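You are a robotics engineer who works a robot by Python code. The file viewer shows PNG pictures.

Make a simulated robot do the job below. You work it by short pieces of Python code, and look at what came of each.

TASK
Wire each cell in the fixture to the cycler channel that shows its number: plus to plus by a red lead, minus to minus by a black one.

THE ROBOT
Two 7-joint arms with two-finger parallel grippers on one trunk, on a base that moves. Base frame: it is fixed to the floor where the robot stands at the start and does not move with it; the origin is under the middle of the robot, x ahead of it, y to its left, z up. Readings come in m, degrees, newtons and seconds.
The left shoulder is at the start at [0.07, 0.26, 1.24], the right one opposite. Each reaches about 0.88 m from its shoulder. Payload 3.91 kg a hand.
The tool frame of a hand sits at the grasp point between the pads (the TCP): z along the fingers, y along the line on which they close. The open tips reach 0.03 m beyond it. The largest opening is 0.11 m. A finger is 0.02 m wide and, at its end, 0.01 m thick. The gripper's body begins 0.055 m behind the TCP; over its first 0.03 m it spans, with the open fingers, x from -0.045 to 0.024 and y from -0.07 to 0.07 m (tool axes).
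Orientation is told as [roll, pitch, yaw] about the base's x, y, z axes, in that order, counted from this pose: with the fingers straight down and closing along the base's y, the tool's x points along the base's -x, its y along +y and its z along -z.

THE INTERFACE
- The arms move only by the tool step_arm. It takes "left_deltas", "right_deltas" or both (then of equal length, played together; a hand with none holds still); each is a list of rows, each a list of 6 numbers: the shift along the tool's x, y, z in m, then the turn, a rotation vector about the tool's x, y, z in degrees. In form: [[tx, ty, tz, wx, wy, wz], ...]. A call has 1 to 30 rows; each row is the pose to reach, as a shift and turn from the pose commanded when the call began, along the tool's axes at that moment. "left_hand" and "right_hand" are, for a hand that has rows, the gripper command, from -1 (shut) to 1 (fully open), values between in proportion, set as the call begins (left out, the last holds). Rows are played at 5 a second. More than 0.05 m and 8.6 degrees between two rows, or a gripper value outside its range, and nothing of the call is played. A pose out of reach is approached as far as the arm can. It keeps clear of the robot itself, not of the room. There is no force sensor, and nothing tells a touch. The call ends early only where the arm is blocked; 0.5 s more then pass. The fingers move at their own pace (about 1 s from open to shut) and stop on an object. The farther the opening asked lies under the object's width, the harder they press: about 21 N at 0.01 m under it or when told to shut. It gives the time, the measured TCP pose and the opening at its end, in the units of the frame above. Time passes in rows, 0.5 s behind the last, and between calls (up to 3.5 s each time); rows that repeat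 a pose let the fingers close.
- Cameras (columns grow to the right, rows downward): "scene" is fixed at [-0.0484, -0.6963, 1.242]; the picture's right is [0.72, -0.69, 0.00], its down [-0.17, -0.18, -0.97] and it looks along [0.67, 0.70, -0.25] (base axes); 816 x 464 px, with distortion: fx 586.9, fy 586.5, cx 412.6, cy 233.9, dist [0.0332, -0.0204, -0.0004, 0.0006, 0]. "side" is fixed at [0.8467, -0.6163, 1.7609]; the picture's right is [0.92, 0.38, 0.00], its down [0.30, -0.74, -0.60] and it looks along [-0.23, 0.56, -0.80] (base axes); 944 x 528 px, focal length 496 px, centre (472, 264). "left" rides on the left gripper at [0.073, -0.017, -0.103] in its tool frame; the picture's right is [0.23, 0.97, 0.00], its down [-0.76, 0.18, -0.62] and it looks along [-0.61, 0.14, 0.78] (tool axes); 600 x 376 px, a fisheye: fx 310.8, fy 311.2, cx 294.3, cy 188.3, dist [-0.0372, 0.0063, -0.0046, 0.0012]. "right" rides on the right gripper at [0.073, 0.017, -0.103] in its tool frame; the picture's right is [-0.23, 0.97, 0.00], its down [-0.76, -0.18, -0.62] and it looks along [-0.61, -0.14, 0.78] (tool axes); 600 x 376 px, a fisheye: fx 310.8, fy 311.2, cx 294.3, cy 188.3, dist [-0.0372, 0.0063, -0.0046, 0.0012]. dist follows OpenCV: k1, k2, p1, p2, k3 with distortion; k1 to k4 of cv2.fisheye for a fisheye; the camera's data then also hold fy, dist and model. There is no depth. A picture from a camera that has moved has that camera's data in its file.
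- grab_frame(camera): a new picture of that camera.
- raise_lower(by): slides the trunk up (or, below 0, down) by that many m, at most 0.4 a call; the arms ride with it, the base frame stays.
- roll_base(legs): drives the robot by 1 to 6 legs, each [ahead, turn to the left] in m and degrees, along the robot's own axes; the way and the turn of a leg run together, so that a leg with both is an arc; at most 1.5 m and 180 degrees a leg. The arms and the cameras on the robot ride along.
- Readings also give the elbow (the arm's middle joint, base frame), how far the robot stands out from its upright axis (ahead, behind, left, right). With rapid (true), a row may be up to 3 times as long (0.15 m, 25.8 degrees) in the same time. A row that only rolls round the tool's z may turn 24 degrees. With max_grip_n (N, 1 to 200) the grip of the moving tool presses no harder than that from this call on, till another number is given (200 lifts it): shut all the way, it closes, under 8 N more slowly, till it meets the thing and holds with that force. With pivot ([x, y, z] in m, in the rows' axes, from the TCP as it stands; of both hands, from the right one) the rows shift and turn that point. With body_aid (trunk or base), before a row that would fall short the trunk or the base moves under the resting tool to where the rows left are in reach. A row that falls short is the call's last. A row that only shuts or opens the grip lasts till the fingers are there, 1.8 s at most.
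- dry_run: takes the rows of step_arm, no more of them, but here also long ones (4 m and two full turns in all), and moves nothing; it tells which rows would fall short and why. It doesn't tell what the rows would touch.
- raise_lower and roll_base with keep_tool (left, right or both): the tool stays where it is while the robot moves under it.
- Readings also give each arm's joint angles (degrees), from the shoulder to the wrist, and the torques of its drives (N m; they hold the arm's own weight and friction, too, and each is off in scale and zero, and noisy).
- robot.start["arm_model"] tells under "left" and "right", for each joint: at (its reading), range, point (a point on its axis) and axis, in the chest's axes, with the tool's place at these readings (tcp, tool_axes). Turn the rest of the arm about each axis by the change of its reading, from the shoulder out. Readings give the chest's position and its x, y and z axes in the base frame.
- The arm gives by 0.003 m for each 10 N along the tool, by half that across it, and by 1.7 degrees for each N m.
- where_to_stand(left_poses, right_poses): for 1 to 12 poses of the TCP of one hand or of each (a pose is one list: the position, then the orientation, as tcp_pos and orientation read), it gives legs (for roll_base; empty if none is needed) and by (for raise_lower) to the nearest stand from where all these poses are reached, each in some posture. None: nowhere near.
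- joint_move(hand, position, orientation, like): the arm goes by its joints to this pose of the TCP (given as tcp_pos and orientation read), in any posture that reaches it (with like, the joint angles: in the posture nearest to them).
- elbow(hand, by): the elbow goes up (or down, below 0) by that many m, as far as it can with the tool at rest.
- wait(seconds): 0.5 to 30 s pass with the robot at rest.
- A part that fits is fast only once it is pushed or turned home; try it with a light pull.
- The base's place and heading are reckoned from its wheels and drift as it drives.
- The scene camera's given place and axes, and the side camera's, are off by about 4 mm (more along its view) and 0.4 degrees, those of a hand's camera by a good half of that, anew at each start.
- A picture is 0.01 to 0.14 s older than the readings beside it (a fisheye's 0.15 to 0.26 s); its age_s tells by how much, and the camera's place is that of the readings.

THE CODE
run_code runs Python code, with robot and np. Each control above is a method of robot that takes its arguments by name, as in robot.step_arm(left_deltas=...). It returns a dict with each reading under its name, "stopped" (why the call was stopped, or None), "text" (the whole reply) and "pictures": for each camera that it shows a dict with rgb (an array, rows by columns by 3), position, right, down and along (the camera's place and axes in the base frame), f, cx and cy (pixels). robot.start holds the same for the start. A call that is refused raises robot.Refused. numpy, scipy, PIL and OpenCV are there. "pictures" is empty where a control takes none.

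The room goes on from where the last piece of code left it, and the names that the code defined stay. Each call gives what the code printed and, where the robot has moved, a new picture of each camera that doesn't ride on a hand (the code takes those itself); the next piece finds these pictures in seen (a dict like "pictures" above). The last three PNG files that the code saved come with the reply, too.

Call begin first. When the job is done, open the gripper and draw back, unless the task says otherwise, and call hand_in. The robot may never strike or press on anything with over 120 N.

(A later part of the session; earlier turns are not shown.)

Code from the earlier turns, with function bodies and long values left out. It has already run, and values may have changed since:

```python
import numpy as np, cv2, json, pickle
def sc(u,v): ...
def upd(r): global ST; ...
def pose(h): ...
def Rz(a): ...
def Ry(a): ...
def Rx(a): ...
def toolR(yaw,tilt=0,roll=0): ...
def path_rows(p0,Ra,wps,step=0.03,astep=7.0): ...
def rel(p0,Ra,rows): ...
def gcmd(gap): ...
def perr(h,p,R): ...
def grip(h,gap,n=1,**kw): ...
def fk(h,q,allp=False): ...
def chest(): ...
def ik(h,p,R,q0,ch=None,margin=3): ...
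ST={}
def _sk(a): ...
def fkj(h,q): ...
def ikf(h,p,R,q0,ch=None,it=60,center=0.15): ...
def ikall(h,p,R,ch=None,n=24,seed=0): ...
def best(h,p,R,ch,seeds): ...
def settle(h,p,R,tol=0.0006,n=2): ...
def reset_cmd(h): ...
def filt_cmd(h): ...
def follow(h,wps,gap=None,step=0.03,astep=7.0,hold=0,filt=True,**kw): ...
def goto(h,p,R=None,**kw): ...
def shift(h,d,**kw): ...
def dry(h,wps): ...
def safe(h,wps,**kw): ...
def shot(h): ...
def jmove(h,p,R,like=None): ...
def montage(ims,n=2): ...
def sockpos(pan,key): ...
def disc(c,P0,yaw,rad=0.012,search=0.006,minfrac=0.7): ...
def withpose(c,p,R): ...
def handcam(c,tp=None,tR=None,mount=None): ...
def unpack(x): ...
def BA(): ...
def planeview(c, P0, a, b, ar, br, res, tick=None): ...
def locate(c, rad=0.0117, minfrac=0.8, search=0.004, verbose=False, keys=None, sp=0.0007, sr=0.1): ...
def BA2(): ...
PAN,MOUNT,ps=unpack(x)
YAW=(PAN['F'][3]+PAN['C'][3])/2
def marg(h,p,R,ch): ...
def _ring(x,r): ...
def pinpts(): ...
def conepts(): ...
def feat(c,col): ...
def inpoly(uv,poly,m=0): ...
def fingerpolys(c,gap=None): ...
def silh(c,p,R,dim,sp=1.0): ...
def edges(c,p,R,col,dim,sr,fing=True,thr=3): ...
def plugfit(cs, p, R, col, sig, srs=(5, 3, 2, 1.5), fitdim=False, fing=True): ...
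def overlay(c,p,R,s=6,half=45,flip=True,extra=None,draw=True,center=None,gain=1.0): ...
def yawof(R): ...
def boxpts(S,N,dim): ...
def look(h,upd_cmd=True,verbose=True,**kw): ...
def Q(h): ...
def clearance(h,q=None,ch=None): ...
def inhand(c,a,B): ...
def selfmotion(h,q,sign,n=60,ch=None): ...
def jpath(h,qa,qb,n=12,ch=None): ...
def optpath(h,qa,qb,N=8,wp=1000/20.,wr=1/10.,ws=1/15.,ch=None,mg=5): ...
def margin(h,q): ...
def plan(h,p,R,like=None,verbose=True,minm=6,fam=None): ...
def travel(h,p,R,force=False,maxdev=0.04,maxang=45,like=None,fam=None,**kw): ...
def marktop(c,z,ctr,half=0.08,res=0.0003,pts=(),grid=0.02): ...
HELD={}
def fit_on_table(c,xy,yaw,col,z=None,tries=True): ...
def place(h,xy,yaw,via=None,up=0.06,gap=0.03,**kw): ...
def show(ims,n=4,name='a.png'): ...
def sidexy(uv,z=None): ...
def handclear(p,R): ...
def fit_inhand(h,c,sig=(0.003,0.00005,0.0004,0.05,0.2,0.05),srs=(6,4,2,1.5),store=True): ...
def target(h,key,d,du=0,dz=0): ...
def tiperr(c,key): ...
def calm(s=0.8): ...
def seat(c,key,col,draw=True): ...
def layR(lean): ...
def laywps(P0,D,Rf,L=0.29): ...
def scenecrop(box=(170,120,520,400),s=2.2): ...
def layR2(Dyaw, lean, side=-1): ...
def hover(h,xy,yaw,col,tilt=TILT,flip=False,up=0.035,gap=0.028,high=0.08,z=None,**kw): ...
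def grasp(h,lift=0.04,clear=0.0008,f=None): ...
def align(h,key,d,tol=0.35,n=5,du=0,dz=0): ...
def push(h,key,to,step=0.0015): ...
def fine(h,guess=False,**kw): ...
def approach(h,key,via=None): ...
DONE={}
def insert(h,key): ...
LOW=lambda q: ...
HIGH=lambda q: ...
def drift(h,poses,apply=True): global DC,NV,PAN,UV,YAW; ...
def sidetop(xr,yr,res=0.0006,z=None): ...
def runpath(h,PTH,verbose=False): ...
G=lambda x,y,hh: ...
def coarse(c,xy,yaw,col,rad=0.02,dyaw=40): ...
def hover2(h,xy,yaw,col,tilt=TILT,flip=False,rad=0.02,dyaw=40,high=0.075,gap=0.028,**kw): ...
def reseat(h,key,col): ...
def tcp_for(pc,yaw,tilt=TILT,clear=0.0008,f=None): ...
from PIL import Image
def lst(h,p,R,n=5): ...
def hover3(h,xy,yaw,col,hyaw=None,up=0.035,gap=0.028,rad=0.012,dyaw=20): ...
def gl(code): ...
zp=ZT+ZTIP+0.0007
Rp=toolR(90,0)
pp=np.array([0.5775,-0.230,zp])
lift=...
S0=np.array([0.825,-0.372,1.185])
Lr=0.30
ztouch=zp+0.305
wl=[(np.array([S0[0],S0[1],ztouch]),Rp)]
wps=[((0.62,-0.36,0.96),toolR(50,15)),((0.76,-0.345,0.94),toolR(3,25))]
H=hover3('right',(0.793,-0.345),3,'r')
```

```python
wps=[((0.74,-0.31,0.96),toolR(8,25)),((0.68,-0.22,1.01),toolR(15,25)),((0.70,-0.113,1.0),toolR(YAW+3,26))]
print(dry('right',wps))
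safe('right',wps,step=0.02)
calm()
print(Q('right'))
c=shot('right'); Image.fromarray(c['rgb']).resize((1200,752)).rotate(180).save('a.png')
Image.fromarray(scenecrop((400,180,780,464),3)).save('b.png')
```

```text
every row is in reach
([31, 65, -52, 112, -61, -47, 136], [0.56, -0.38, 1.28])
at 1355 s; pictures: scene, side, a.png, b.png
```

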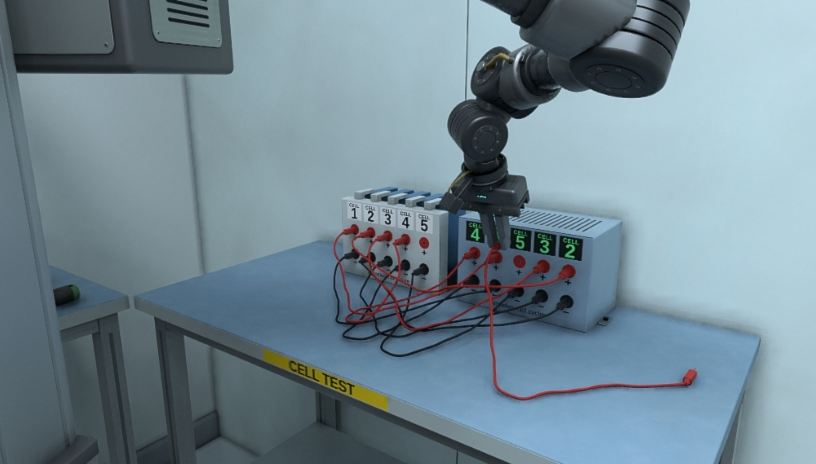

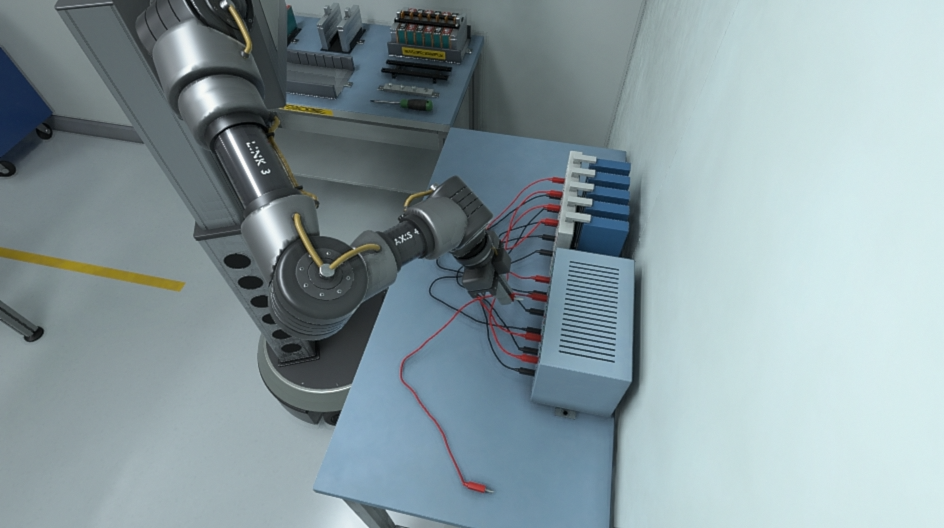

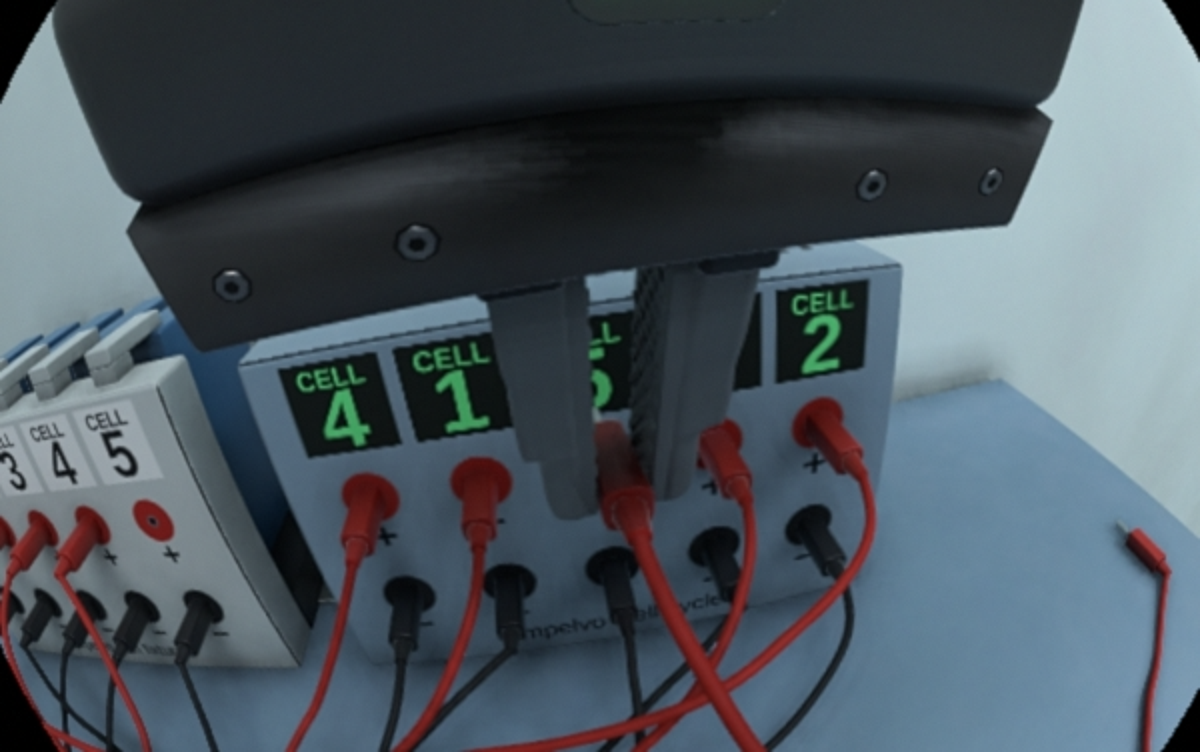

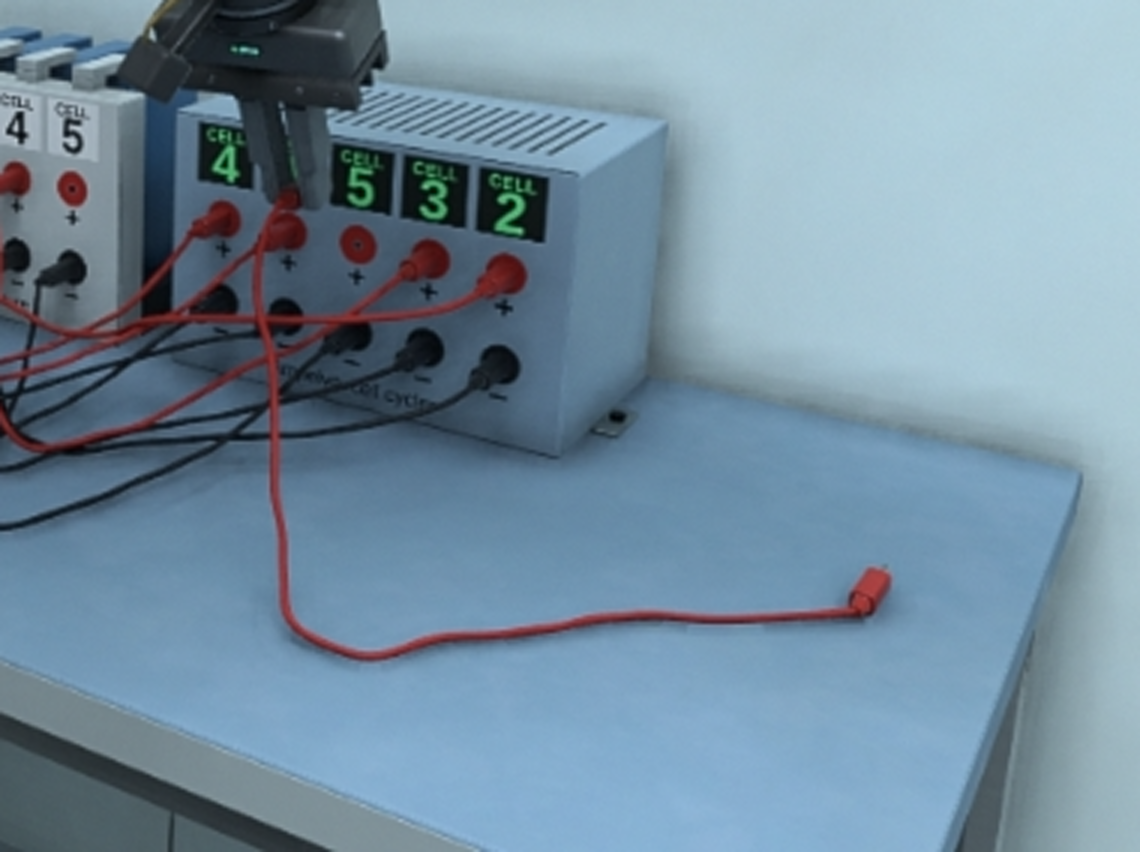

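```python
approach('right',('C',2,1))
show(HELD['right']['ims'],name='c.png')
c=shot('right'); Image.fromarray(c['rgb']).resize((1200,752)).rotate(180).save('a.png')
```

```text
in hand [-0.2462 -0.0696 25.6285] {'n': 32, 'med': 0.19, 'd': array([-0.65, -0.04,  0.08, -0.  ,  0.09,  0.01])} ([30, 60, -53, 98, -51, -45, 125], [0.56, -0.36, 1.25]) 0.126
  align [-3.56  0.1   1.04] [-0.08  0.19  0.08] 10 0.05
at 1359 s; pictures: scene, side, c.png, a.png
```

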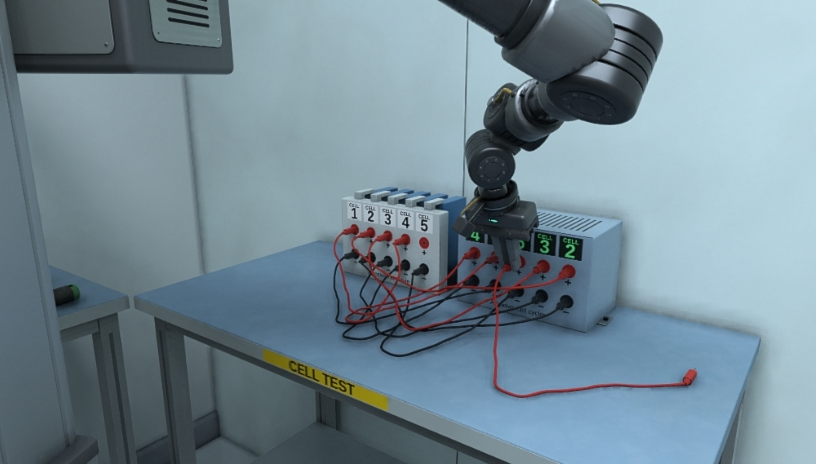

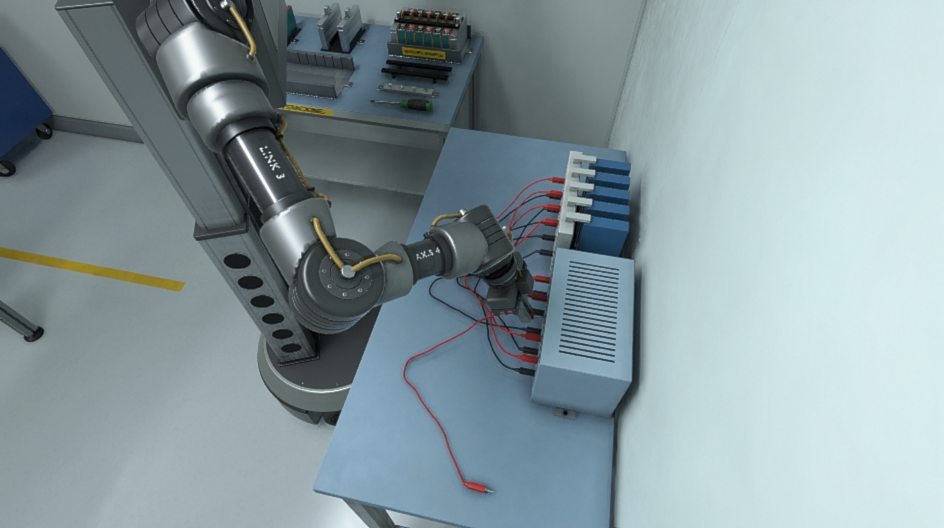

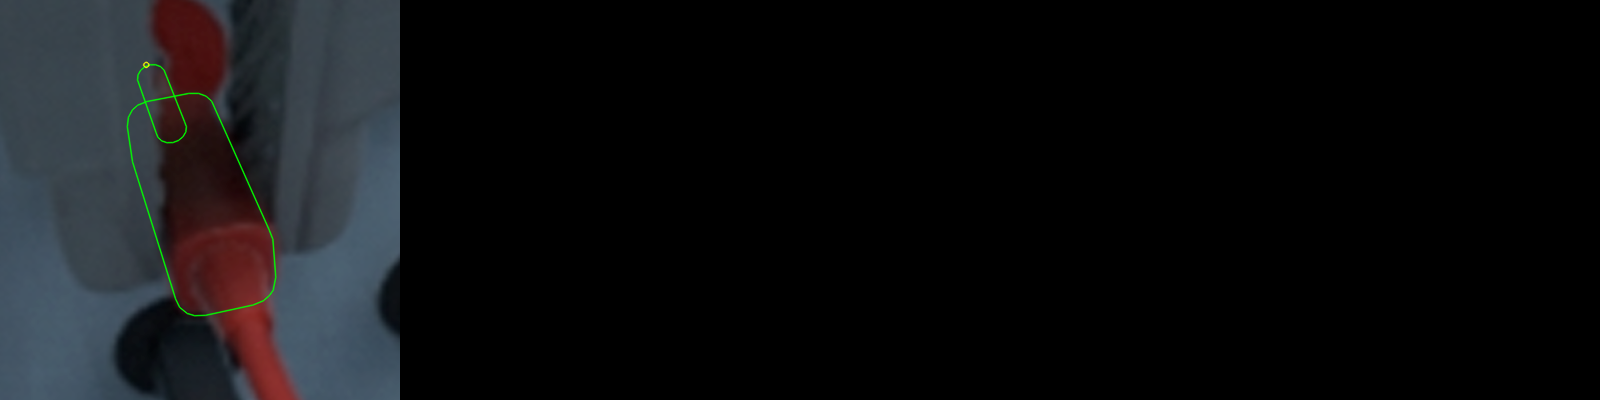

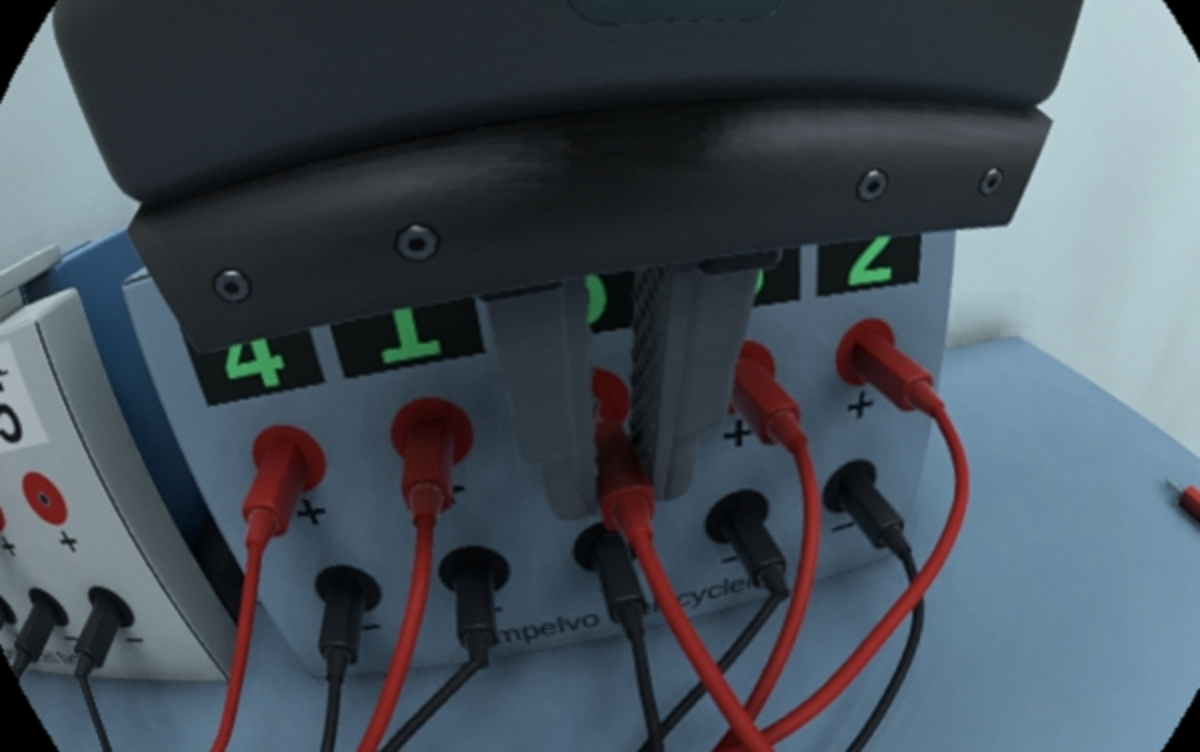

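```python
insert('right',('C',2,1))
print(pose('right')[0],Q('right'))
Image.fromarray(sidetop((0.45,0.95),(-0.52,-0.1),res=0.0006)).save('b.png')
```

```text
cmd 4.0 is [3.4  0.09 0.61] n 11 slip [0.5  0.08] t6 -0.37 gap 0.011
  cmd 11.0 is [9.52 0.17 0.53] n 12 slip [0.36 0.09] t6 -0.4 gap 0.011
  cmd 21.0 is [16.13  0.19  0.54] n 12 slip [0.39 0.11] t6 -1.06 gap 0.011
  cmd 23.5 is [16.16  0.2   0.47] n 12 slip [0.41 0.12] t6 -1.46 gap 0.011
  cmd 14.0 is [16.2   0.17  0.55] n 12 slip [0.4  0.12] t6 -0.06 gap 0.011
  cmd 20.7 is [16.18  0.18  0.52] n 12 slip [0.36 0.11] t6 -0.79 gap 0.011
  home at 16.2, the pull moved it -0.04, tcp 26.7 from the panel
  seat [ 1.24 -0.35  0.02 -2.97  0.09 -0.97] 63 0.12
[ 0.7265 -0.1097  1.0072] ([34, 63, -50, 106, -66, -45, 137], [0.57, -0.37, 1.28])
at 1375 s; pictures: scene, side, a.png, b.png
```

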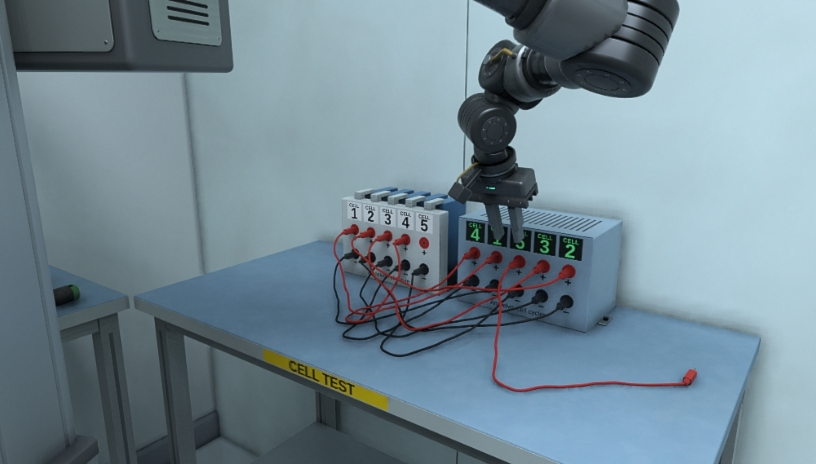

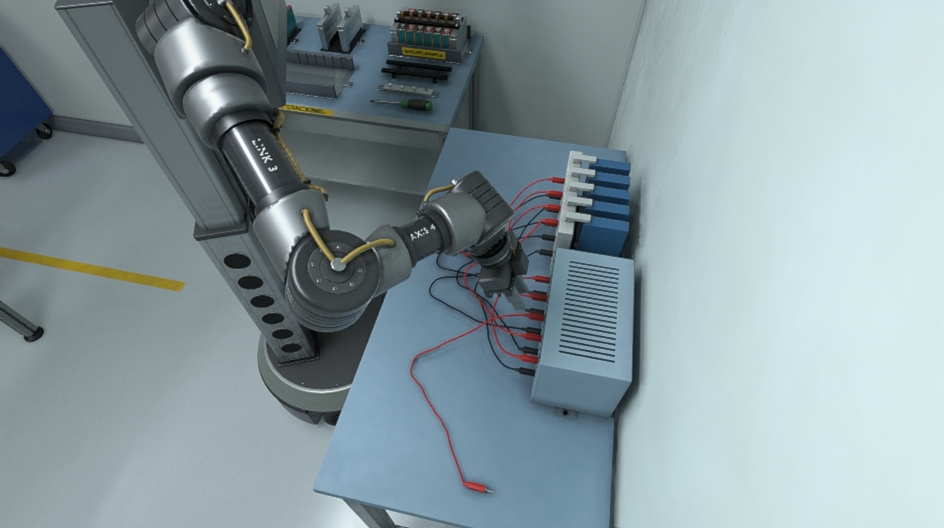

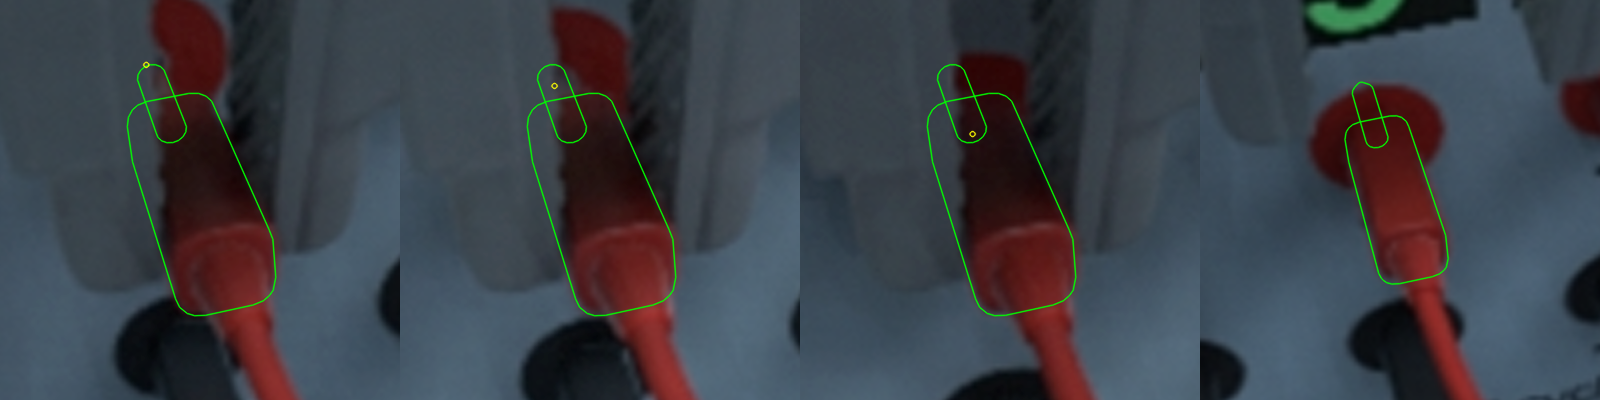

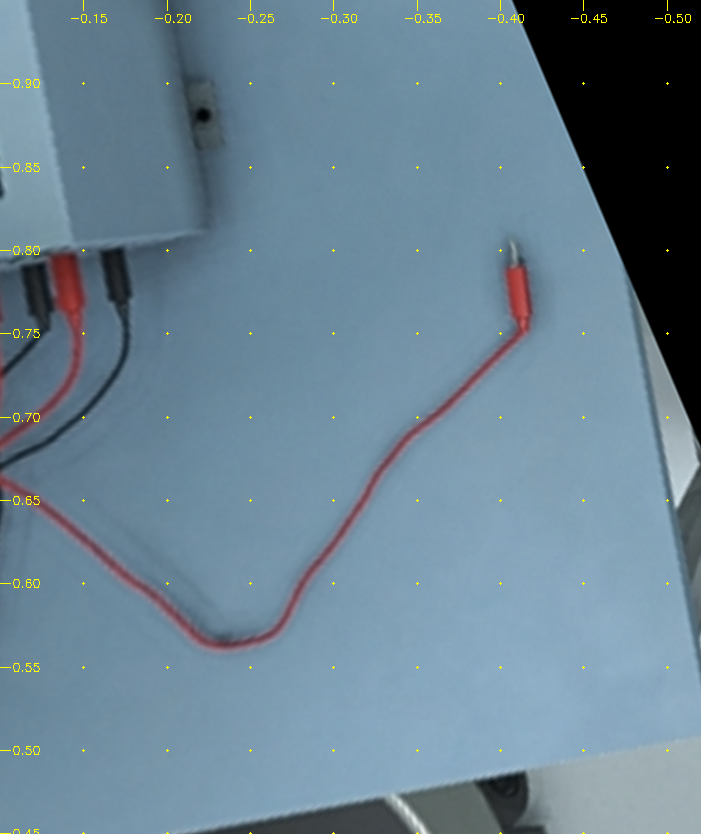

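```python
wps=[((0.69,-0.2,1.02),toolR(10,26)),((0.72,-0.36,0.98),toolR(8,25)),((0.755,-0.41,0.93),toolR(8,25))]
print(dry('right',wps))
safe('right',wps,gap=0.028)
H=hover3('right',(0.775,-0.409),8,'r')
H['a']=H['a']-0.0007*np.array([np.cos(np.radians(H['yaw'])),np.sin(np.radians(H['yaw'])),0])
grasp('right',lift=0.04)
show(H['ims'],name='b.png')
print(Q('right'))
```

```text
every row is in reach
locate right 1 [-0.8   0.62  0.27  0.01  0.    0.03] 0.00684209047830963
plug [ 0.7743 -0.4113] 7.6 {'n': 119, 'med': 0.19, 'd': array([-0.72, -0.16, -0.01, -0.03,  0.02, -0.36]), 'frac': 0.86}
grasp: table [ 0.0357  0.     26.1048] n 0 fit [-1.3909 -0.0393 26.1167] {'n': 29, 'med': 0.1, 'd': array([ 1.3 , -0.04,  0.59,  0.  ,  0.07,  0.  ])} gap 0.0111 0.011
([6, 76, -58, 69, -13, -4, 106], [0.51, -0.45, 1.32])
at 1385 s; pictures: scene, side, b.png
```

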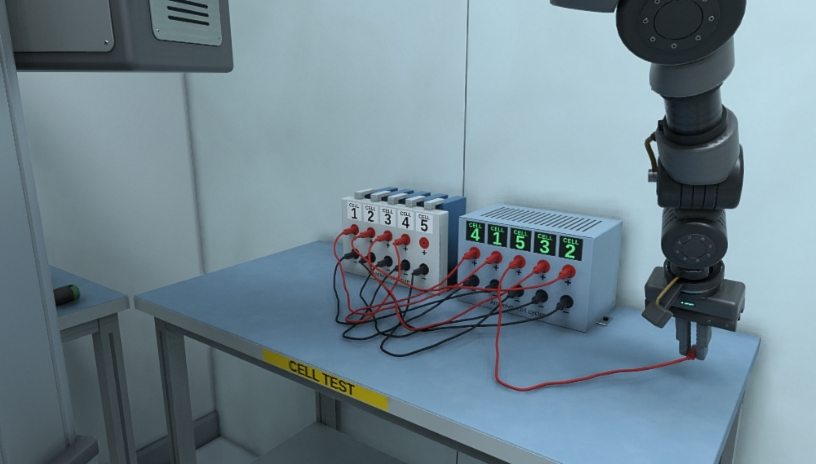

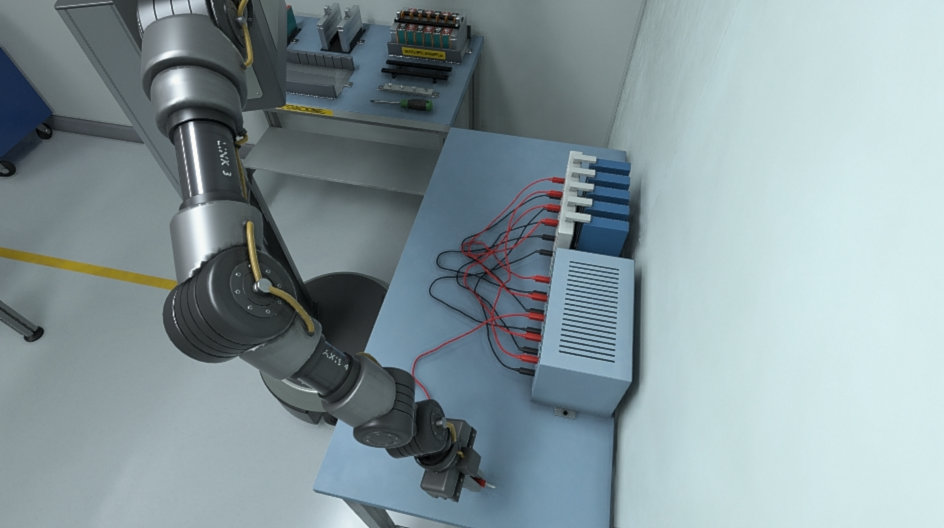

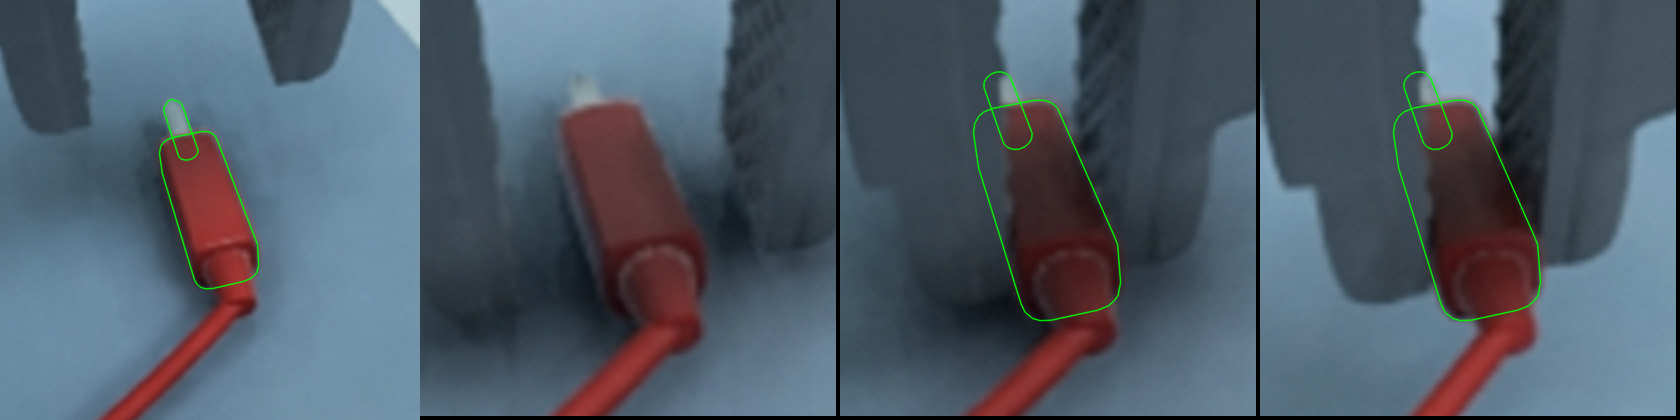

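```python
wps=[((0.69,-0.39,0.98),toolR(35,22)),((0.60,-0.28,1.06),toolR(70,15)),((0.57,-0.12,1.08),toolR(85,12)),((0.57,0.05,1.07),toolR(80,14)),((0.60,0.16,1.05),toolR(62,20)),((0.635,0.11,1.02),toolR(45,25))]
print(dry('right',wps))
safe('right',wps,step=0.025)
calm()
print(Q('right'))
Image.fromarray(scenecrop((280,180,660,420),3)).save('a.png')
p,R=target('right',('F',4,1),0.012); lst('right',p,R,4)
```

```text
every row is in reach
([67, 41, -90, 108, -62, -41, 135], [0.64, -0.19, 1.31])
    [array([ 18.24,  15.71, -14.89,  90.29, -35.82, -82.97,  74.3 ]), 32.03, array([ 0.45, -0.17,  1.09])]
    [array([ 15.04,  11.72, -18.73,  92.01,  10.86, -83.98,  31.87]), 31.02, array([ 0.42, -0.15,  1.08])]
    [array([ 16.59,   6.32, -20.54,  89.  ,  46.34, -81.9 ,  -2.32]), 29.32, array([ 0.4 , -0.12,  1.08])]
    [array([  87.8 ,   17.99, -145.49,   90.18,  -37.  ,  -27.13, -172.  ]), 0.0, array([ 0.63, -0.04,  1.39])]
at 1394 s; pictures: scene, side, a.png
```

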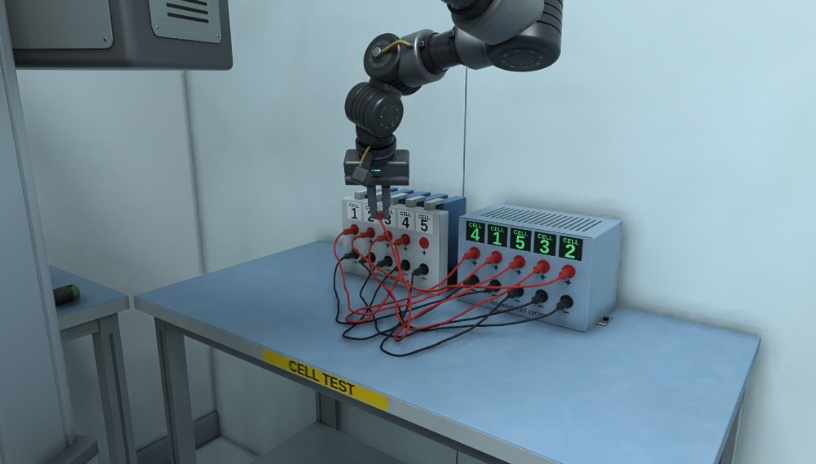

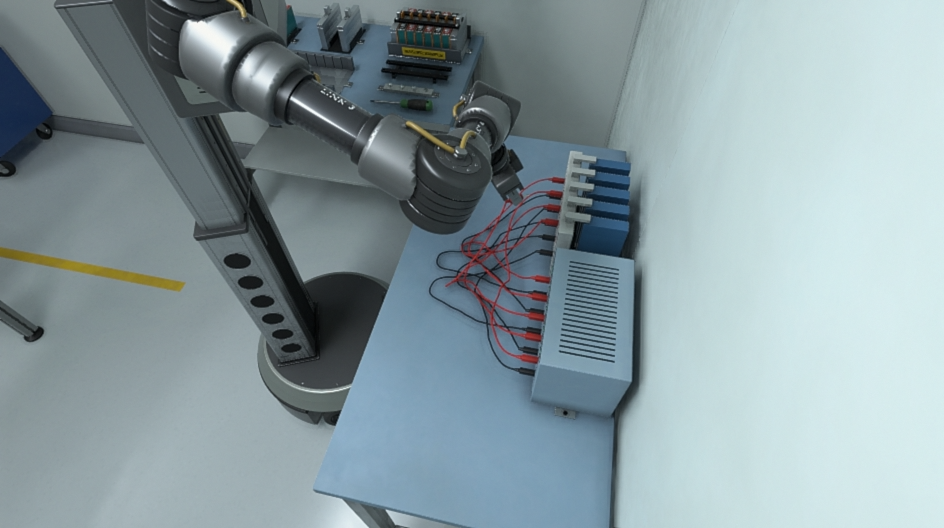

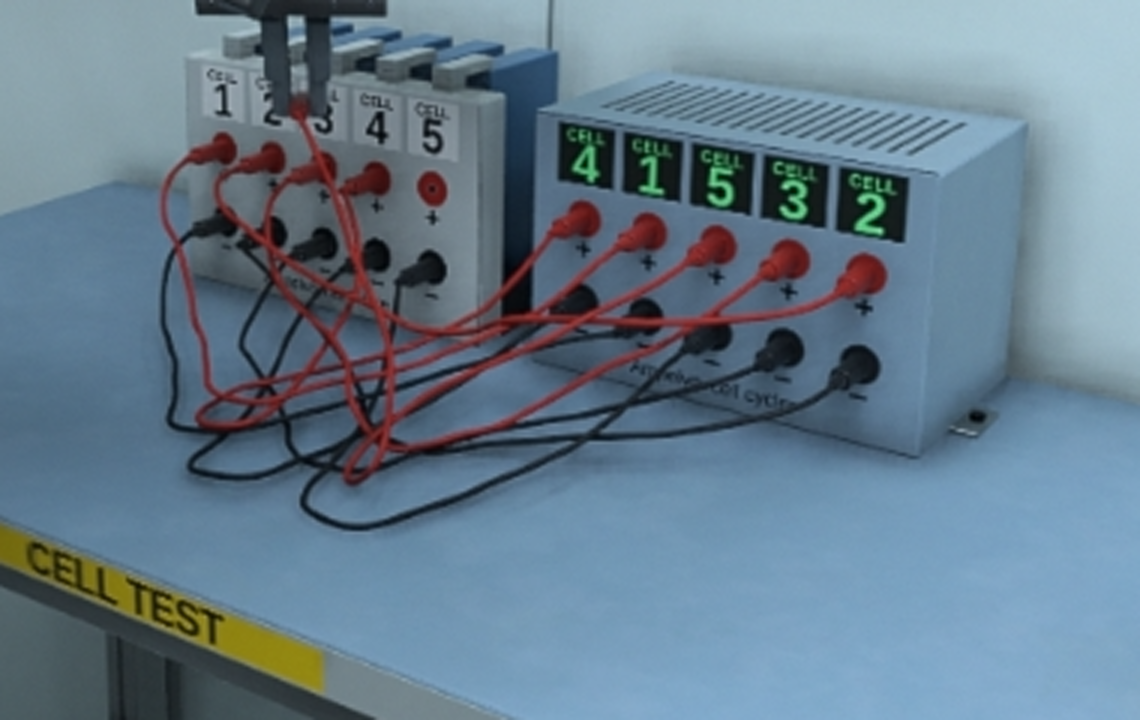

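```python
travel('right',np.array((0.655,0.09,1.005)),toolR(YAW+5,28),force=True,fam=LOW,maxdev=0.04)
print(Q('right'))
approach('right',('F',4,1))
show(HELD['right']['ims'],name='c.png')
c=shot('right'); Image.fromarray(c['rgb']).resize((1200,752)).rotate(180).save('a.png')
```

```text
plan right [ 16.  19. -34. 107.  40. -93.  14.] dev 0.015 ang 18 clear 0.188 margin 22 zmin 1.005 n 4
([16, 19, -34, 107, 36, -93, 18], [0.44, -0.19, 1.09])
in hand [-1.2717 -0.0503 26.1822] {'n': 29, 'med': 0.23, 'd': array([-0.08, -0.01, -0.11, -0.  ,  0.07,  0.  ])} ([16, 9, -20, 91, 32, -84, 12], [0.41, -0.13, 1.08]) 0.127
  align [-3.19 -0.26  0.71] [-0.01  0.2  -0.25] 17 0.1
  align [-2.38  0.32  0.8 ] [ 0.28 -0.13 -0.24] 15 0.07
at 1405 s; pictures: scene, side, c.png, a.png
```

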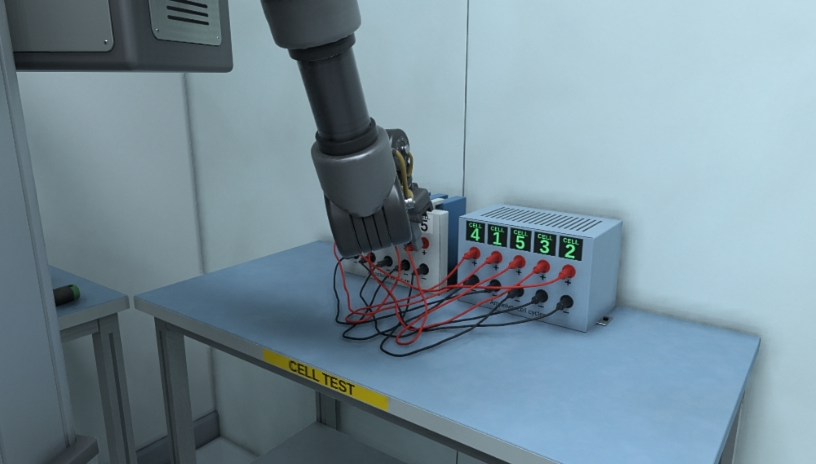

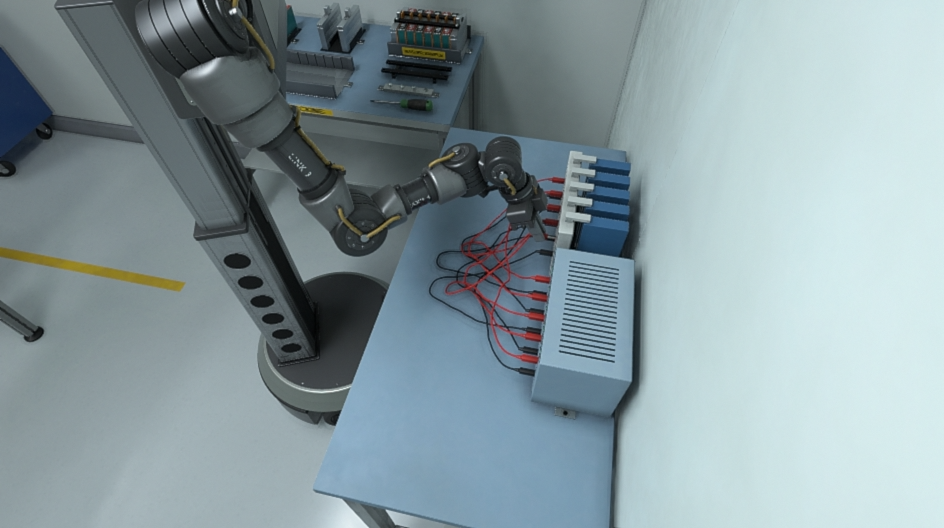

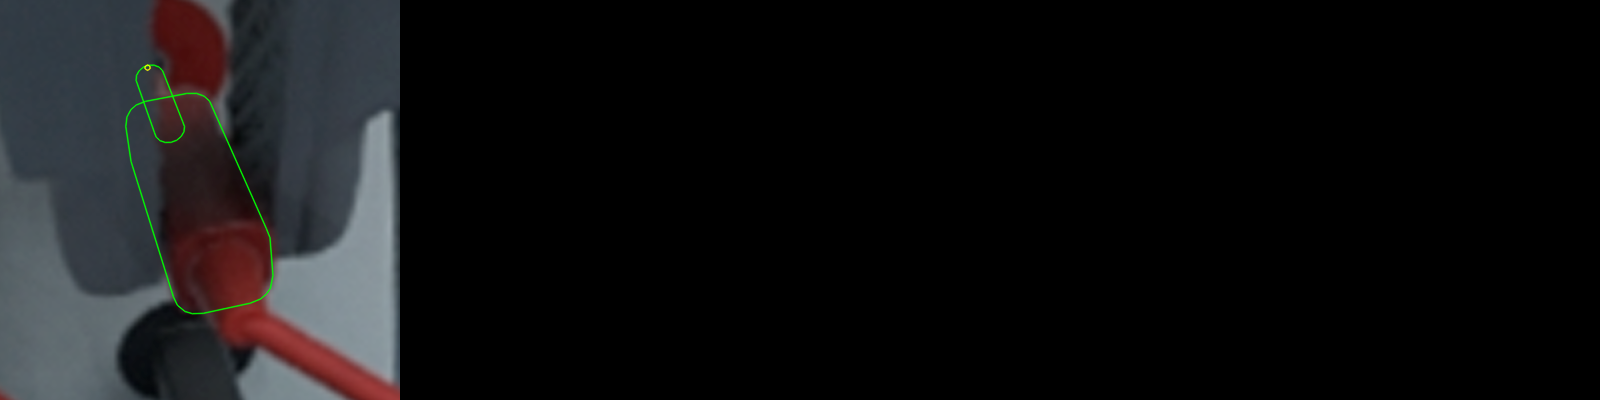

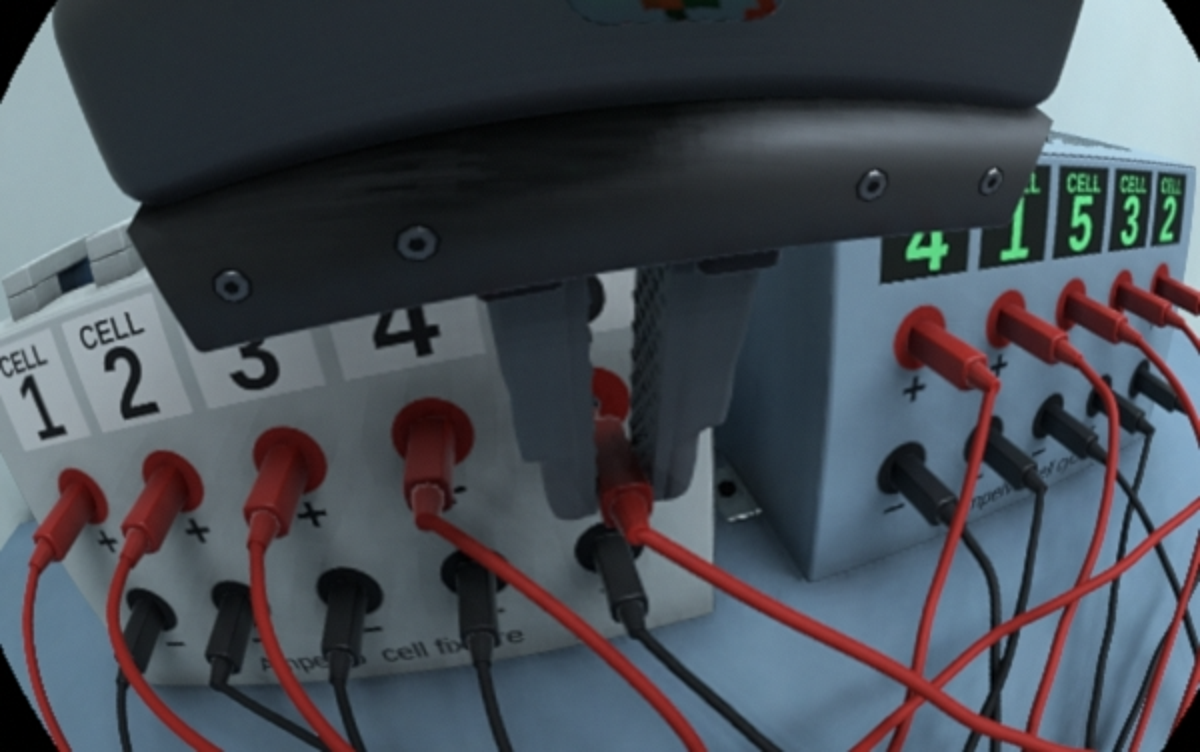

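```python
insert('right',('F',4,1))
print(pose('right')[0],Q('right'))
print(len(DONE))
for k_ in sorted(DONE): print(k_,DONE[k_])
```

```text
cmd 4.0 is [4.18 0.22 0.35] n 18 slip [0.25 0.02] t6 0.59 gap 0.011
  cmd 11.0 is [10.13  0.2   0.37] n 18 slip [ 0.08 -0.02] t6 1.09 gap 0.011
  cmd 21.0 is [16.29  0.22  0.33] n 18 slip [0.61 0.07] t6 1.64 gap 0.011
  cmd 23.5 is [16.31  0.23  0.3 ] n 17 slip [0.58 0.08] t6 2.57 gap 0.011
  cmd 14.1 is [16.31  0.24  0.37] n 16 slip [0.59 0.07] t6 0.29 gap 0.011
  cmd 20.8 is [16.3   0.26  0.34] n 17 slip [0.6  0.07] t6 1.75 gap 0.011
  home at 16.3, the pull moved it 0.00, tcp 27.9 from the panel
  seat [ 1.17 -0.3   0.02 -1.49  0.04 -1.88] 62 0.14
[0.6881 0.0944 1.0061] ([19, 16, -29, 100, 38, -95, 15], [0.45, -0.16, 1.09])
20
('C', 0, 0) k
('C', 0, 1) r
('C', 1, 0) k
('C', 1, 1) r
('C', 2, 0) k
('C', 2, 1) r
('C', 3, 0) k
('C', 3, 1) r
('C', 4, 0) k
('C', 4, 1) r
('F', 0, 0) k
('F', 0, 1) r
('F', 1, 0) k
('F', 1, 1) r
('F', 2, 0) k
('F', 2, 1) r
('F', 3, 0) k
('F', 3, 1) r
('F', 4, 0) k
('F', 4, 1) r
at 1421 s; pictures: scene, side, a.png
```

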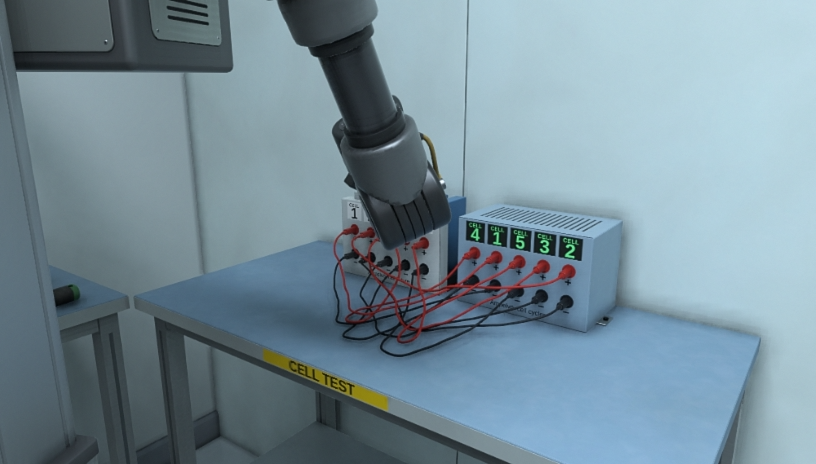

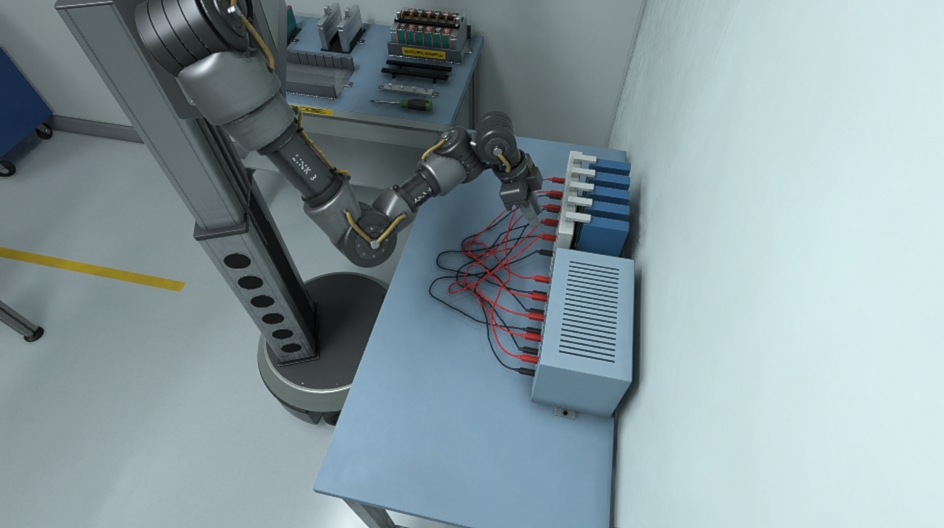

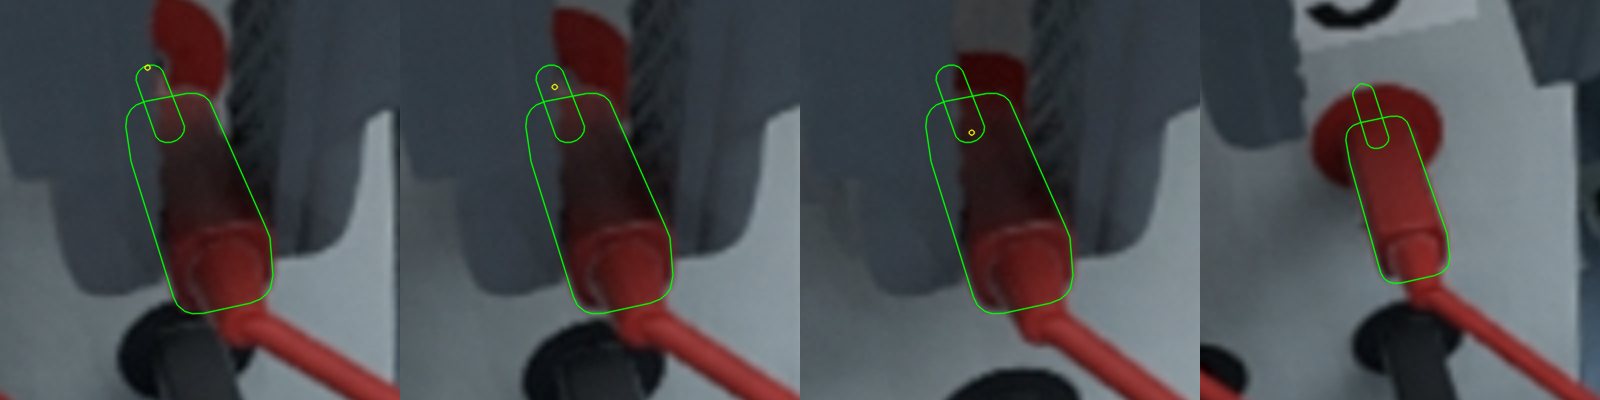

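```python
grip('right',0.09)
RES={}; SHOTS=[]
def survey(key):
    s=sockpos(PAN,(key[0],key[1],1))
    fw=np.array([np.cos(np.radians(YAW)),np.sin(np.radians(YAW)),0])
    safe('right',[(s-fw*0.055+np.array([0,0,0.065]),toolR(YAW,25))],step=0.03)
    calm()
    c=look('right',verbose=False,minfrac=0.6,sp=0.001)
    SHOTS.append(c)
    for i in range(5):
        if abs(i-key[1])<=1:
            for row,col in ((0,'k'),(1,'r')):
                try:
                    out=seat(c,(key[0],i,row),col)
                    inf=[o for o in out if isinstance(o,dict)][0] if isinstance(out,tuple) else out
                    RES.setdefault((key[0],i,row),[]).append(inf)
                except Exception as e: RES.setdefault((key[0],i,row),[]).append(str(e))
    return c
c=survey(('F',3))
print(c['nsock'])
for k_ in sorted(RES): print(k_,RES[k_] if not isinstance(RES[k_][0],np.ndarray) else RES[k_][0].shape)
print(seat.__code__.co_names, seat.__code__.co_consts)
Image.fromarray(c['rgb']).resize((1200,752)).rotate(180).save('a.png')
```

```text
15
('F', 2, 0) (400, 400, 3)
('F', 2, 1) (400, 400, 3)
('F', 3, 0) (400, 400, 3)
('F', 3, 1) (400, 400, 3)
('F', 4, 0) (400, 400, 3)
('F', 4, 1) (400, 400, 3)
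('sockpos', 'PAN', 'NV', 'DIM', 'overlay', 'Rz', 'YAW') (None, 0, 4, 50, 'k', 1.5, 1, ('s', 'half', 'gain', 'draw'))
at 1424 s; pictures: scene, side, a.png
```

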